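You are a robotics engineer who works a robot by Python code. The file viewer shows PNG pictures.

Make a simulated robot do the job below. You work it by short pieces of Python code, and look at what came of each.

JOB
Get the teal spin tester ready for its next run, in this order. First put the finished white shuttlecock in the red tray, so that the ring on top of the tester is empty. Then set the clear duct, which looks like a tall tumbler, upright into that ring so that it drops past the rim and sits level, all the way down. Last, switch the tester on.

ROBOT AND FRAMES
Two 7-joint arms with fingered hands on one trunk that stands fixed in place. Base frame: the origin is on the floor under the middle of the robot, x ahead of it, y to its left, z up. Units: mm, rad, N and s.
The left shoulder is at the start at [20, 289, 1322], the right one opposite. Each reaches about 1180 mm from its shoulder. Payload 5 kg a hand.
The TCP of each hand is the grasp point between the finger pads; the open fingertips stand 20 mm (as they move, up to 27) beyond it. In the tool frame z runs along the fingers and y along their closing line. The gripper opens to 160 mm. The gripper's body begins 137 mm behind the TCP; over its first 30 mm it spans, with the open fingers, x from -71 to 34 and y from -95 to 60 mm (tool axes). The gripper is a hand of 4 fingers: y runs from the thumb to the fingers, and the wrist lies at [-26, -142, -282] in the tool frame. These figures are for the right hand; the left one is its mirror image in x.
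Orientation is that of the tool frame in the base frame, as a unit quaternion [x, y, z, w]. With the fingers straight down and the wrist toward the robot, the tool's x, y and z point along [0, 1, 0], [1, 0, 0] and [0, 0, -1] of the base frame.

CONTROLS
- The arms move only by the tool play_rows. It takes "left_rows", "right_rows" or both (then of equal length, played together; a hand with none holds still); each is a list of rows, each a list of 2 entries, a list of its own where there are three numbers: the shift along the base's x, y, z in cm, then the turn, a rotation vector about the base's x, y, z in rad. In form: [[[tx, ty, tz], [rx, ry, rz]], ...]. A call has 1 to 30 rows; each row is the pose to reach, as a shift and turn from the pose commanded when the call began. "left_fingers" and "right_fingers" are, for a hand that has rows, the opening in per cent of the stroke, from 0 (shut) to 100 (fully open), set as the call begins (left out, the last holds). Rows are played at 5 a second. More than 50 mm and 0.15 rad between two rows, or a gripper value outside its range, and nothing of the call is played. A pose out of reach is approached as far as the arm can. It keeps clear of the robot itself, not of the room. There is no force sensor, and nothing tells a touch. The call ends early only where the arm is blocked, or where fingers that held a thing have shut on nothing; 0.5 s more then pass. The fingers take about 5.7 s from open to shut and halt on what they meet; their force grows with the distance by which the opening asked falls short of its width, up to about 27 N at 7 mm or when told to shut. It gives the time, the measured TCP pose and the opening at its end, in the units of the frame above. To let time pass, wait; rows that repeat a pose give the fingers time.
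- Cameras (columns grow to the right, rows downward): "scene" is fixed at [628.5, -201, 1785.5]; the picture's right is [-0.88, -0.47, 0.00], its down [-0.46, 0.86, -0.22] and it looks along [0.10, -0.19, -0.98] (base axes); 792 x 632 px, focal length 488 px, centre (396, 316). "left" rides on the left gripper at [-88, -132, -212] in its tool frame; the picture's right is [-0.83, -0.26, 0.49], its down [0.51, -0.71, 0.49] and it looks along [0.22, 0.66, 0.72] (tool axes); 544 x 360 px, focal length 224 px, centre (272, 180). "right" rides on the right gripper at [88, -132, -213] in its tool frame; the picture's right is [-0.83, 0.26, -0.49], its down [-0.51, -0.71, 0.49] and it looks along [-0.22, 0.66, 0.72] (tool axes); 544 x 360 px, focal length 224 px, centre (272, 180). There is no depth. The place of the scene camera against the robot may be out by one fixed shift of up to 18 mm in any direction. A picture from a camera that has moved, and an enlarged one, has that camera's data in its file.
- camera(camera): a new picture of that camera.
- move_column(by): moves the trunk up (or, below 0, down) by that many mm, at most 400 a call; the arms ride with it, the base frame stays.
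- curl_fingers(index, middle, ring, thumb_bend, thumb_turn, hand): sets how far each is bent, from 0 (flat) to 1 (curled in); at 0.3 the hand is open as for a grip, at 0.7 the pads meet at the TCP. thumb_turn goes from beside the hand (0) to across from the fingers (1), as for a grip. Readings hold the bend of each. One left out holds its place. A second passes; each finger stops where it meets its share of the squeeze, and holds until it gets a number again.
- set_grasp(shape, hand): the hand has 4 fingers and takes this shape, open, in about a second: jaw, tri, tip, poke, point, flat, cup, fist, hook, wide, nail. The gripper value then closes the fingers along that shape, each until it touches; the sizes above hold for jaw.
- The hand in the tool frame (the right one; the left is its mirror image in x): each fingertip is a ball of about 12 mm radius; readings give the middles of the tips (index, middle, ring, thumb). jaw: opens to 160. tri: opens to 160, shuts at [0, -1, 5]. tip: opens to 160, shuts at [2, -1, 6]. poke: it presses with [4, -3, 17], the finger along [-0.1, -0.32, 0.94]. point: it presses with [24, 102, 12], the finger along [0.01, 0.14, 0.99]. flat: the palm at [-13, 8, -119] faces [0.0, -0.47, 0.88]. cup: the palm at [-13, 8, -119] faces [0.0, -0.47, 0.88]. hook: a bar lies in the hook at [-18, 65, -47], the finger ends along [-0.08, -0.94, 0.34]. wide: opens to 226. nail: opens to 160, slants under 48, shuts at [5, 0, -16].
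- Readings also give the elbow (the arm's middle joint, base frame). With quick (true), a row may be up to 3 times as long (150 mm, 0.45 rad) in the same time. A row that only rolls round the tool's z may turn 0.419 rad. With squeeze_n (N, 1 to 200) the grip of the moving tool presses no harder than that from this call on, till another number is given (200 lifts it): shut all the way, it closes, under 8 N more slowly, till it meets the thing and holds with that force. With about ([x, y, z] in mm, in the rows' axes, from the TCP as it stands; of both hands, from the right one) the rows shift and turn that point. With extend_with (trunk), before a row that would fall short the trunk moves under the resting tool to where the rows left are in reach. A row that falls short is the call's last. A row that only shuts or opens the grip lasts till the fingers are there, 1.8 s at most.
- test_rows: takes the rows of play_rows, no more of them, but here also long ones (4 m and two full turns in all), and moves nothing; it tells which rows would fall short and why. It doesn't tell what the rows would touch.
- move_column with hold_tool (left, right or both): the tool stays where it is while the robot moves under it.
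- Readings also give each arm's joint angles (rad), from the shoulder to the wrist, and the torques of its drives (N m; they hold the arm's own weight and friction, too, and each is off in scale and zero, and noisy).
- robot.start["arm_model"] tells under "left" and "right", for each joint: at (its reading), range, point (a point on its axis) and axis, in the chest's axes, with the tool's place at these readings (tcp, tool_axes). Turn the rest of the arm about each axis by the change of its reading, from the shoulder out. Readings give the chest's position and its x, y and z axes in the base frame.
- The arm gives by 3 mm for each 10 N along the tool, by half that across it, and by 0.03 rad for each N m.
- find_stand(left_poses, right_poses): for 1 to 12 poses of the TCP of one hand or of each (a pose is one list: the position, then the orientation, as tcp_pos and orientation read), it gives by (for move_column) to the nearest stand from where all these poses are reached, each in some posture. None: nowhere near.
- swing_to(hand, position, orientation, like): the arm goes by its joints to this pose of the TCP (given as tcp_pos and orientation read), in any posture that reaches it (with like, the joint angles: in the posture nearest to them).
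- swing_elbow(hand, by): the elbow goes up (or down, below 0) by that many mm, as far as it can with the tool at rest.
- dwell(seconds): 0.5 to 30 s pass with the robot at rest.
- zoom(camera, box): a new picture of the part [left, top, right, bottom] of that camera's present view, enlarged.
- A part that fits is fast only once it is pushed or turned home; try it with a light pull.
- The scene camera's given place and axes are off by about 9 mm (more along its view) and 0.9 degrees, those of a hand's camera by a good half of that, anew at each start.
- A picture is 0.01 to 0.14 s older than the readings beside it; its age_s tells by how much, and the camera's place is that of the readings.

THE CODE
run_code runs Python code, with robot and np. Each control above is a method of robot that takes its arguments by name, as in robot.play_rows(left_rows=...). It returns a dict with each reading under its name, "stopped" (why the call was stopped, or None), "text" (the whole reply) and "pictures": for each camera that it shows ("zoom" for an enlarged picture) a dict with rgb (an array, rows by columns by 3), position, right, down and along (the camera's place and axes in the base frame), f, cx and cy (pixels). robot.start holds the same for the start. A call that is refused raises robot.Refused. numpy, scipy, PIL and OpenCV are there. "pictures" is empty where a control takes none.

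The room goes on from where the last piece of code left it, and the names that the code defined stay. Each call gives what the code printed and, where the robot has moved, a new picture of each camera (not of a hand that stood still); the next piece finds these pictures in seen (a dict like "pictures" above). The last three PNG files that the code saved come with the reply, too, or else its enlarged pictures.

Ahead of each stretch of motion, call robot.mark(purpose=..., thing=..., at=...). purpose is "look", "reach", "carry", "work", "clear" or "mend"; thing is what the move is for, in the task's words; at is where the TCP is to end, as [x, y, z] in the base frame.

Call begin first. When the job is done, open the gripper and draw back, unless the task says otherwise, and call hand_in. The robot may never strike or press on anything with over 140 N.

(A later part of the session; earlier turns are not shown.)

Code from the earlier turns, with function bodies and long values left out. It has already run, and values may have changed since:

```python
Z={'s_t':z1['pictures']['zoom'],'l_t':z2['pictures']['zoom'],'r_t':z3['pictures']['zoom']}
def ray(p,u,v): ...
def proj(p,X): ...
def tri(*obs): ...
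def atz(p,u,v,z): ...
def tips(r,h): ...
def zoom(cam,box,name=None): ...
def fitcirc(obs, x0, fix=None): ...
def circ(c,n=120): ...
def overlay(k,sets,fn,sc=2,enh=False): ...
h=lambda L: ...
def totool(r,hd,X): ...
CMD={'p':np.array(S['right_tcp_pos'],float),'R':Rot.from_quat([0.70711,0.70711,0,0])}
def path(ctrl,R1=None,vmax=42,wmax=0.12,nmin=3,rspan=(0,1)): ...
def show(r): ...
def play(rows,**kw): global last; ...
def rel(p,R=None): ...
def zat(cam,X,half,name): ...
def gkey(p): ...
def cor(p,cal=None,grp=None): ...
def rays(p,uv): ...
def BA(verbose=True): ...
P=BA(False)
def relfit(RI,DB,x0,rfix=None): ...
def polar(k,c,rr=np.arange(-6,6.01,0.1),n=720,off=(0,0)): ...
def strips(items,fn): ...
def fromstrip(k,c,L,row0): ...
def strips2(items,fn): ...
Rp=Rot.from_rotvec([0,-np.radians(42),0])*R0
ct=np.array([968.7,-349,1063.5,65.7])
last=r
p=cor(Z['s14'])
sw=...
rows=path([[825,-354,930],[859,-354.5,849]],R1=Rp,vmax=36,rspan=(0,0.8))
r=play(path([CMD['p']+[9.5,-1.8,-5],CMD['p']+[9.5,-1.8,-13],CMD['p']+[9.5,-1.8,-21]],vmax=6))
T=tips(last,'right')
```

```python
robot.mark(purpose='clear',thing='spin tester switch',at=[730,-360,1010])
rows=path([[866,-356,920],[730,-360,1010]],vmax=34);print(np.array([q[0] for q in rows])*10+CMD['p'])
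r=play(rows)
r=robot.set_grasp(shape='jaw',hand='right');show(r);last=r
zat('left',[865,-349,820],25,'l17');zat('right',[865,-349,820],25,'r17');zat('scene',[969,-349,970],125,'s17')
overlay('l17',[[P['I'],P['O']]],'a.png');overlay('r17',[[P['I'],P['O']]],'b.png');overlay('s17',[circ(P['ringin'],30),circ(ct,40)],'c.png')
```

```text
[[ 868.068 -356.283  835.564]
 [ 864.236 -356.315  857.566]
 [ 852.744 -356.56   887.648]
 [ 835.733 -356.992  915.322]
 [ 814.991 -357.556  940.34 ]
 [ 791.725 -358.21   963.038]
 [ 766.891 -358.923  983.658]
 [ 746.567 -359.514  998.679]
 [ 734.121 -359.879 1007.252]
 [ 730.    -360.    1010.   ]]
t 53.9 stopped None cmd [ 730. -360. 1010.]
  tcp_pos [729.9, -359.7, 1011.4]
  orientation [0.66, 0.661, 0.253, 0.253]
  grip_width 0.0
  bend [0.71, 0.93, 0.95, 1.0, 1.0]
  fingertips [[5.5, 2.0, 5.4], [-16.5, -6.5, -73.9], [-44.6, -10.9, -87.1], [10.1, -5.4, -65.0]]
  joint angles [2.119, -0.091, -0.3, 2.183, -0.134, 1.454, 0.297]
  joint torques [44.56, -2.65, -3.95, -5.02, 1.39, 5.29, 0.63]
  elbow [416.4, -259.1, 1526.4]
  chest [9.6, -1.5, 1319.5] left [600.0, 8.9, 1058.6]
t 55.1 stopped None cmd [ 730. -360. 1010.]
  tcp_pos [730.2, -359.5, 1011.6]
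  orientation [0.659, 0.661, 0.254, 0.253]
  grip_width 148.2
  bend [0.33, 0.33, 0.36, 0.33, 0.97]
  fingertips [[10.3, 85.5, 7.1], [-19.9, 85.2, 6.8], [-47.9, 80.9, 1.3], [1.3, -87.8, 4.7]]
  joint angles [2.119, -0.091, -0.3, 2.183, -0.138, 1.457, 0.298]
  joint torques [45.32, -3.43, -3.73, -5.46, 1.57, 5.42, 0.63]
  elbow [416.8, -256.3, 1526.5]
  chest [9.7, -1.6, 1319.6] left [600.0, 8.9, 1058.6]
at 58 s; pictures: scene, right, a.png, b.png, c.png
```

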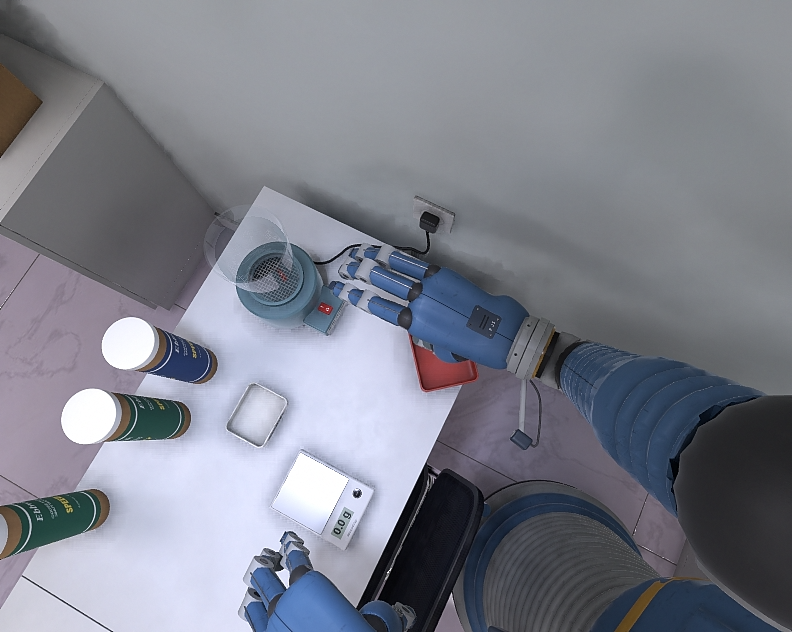

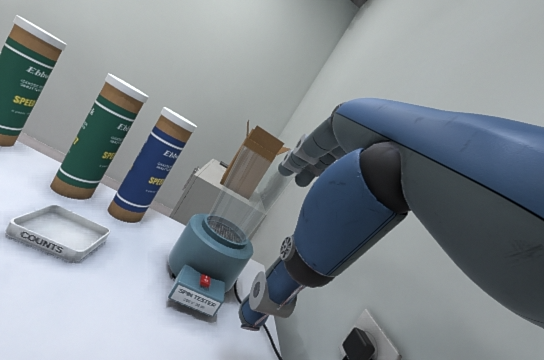

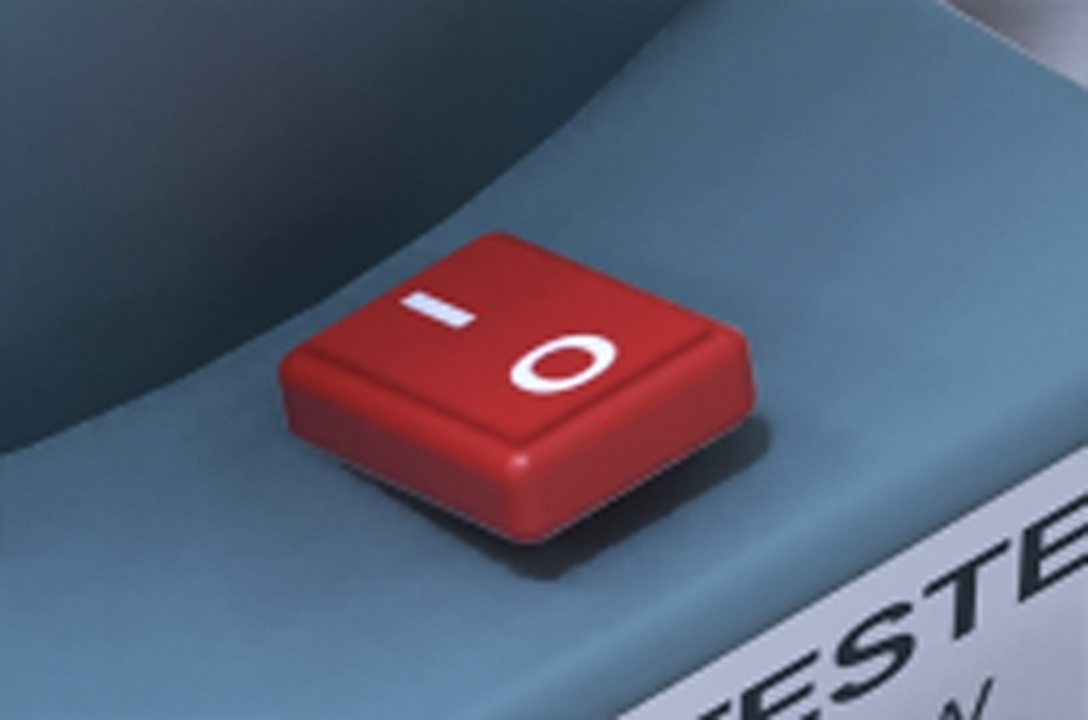

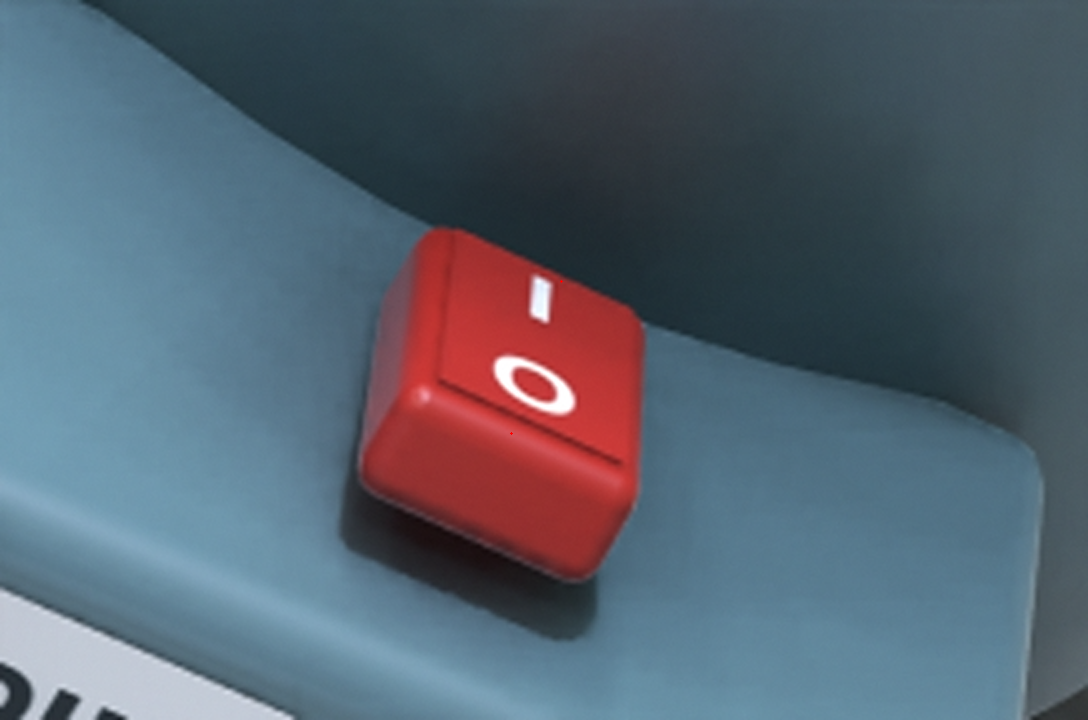

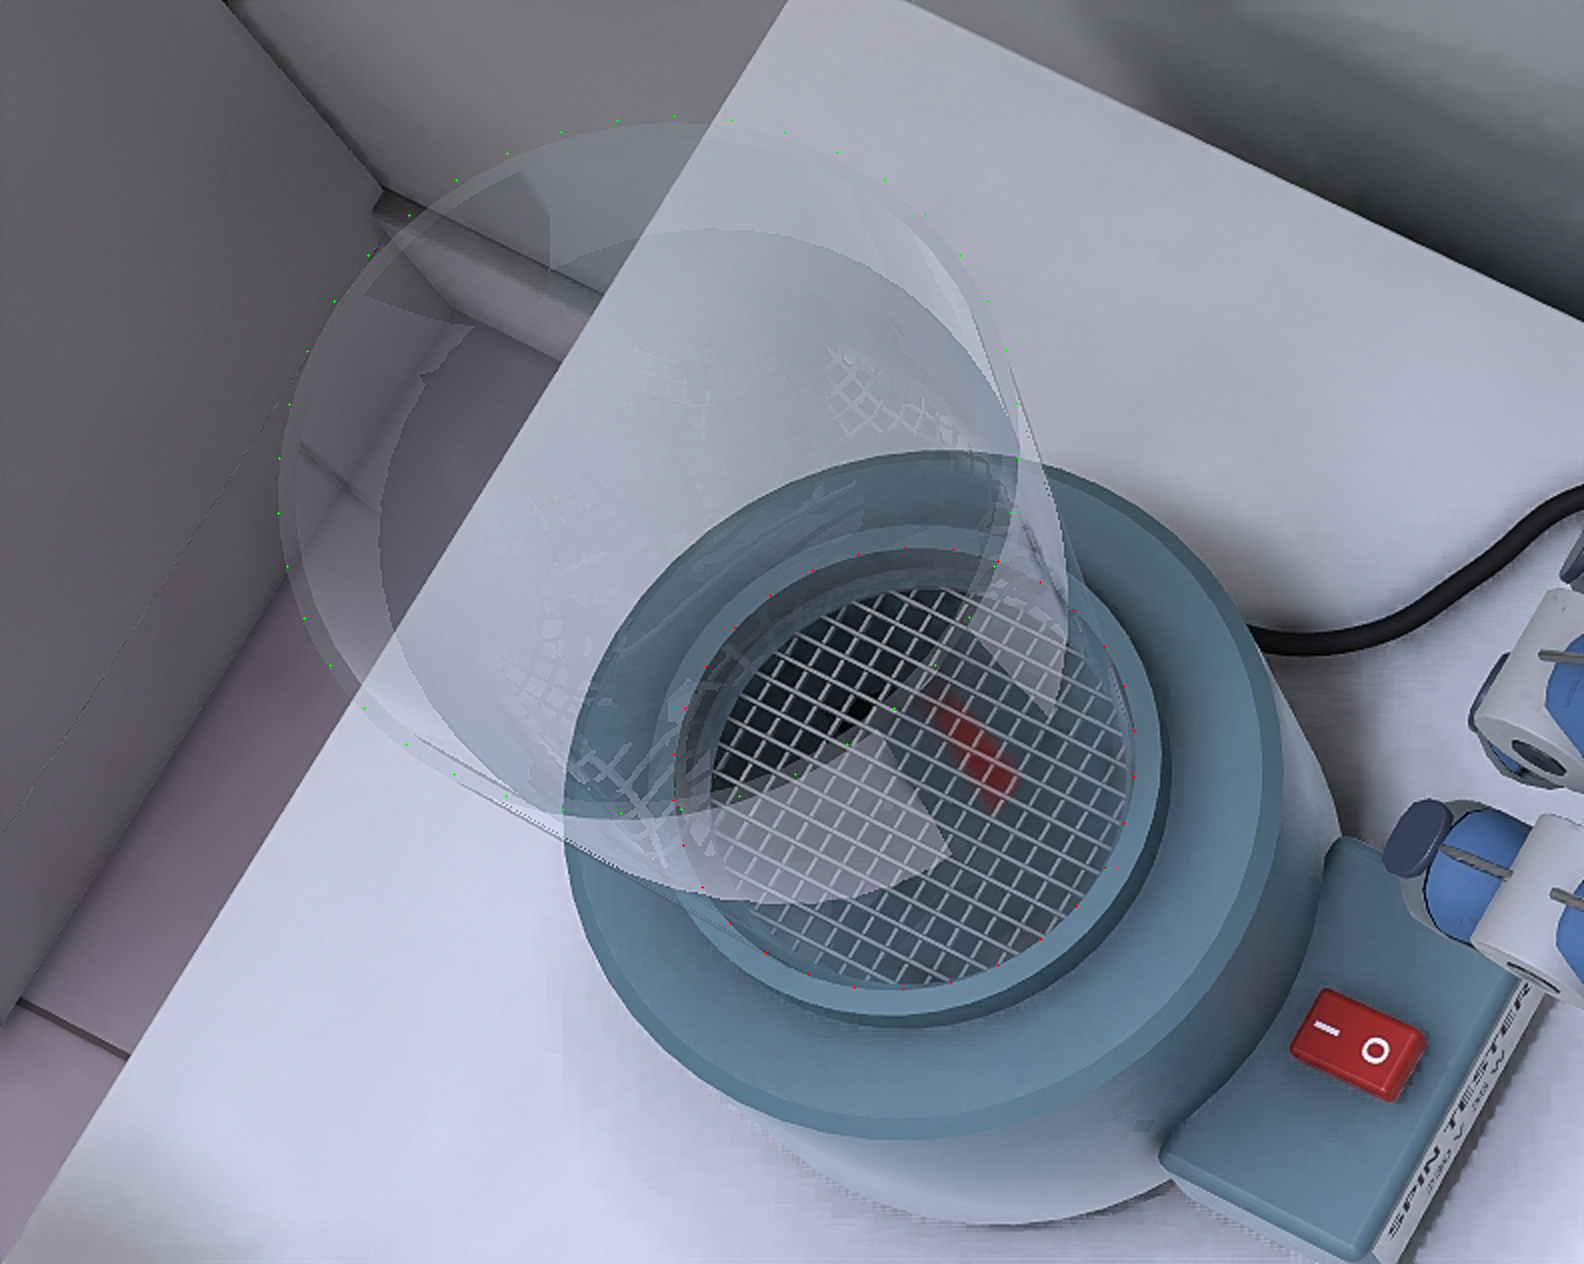

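```python
I=tri((cor(Z['l17']),437/2,310/2),(cor(Z['r17']),541/2,299/2),(cor(Z['s17']),1327/2,1028/2))[0];O=tri((cor(Z['l17']),563/2,364/2),(cor(Z['r17']),534/2,385/2),(cor(Z['s17']),1376/2,1050/2))[0]
print('tilt now',np.degrees(np.arctan2(I[2]-O[2],I[0]-O[0])),'before',np.degrees(np.arctan2(P['I'][2]-P['O'][2],P['I'][0]-P['O'][0])))
print('duct top',fitcirc({'s17':h([(675,123),(279,490),(1017,450),(620,819),(380,250),(385,732)])},ct,fix={3:65.7}))
zoom('left',[470,70,544,170],'l18');zoom('scene',[395,290,505,400],'s18')
```

```text
tilt now -11.888658039627828 before 12.172770418585744
duct top (array([ 969.5, -348.5, 1060.8,   65.7]), 0.05)
at 60 s; pictures: 191_zoom.png, 192_zoom.png
```

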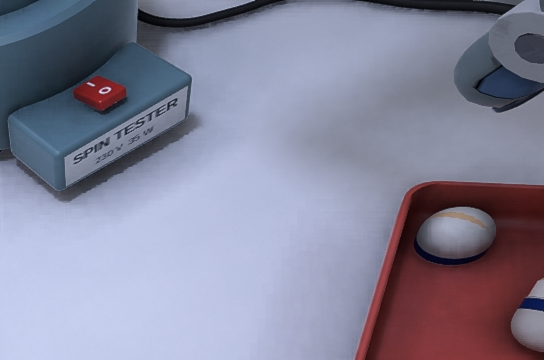

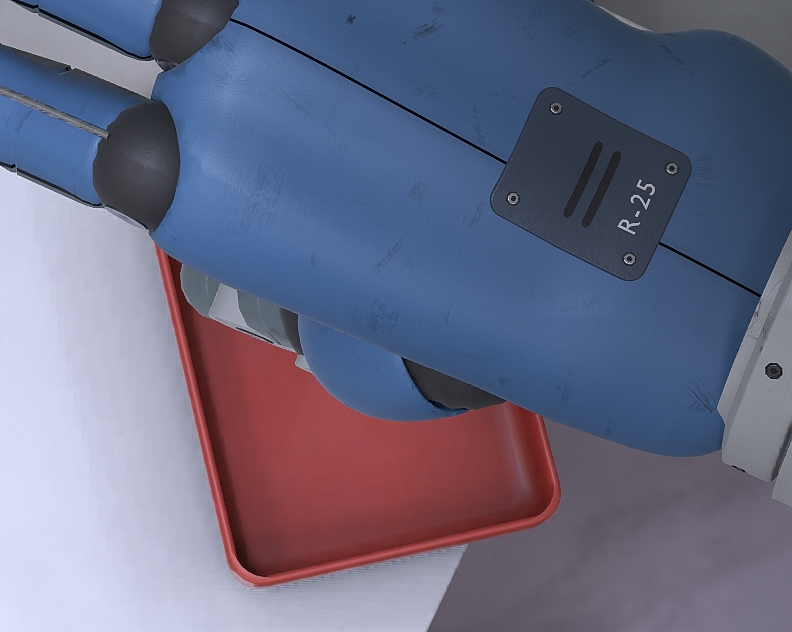

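Request:
hand_in()

```text
Handed in.
```

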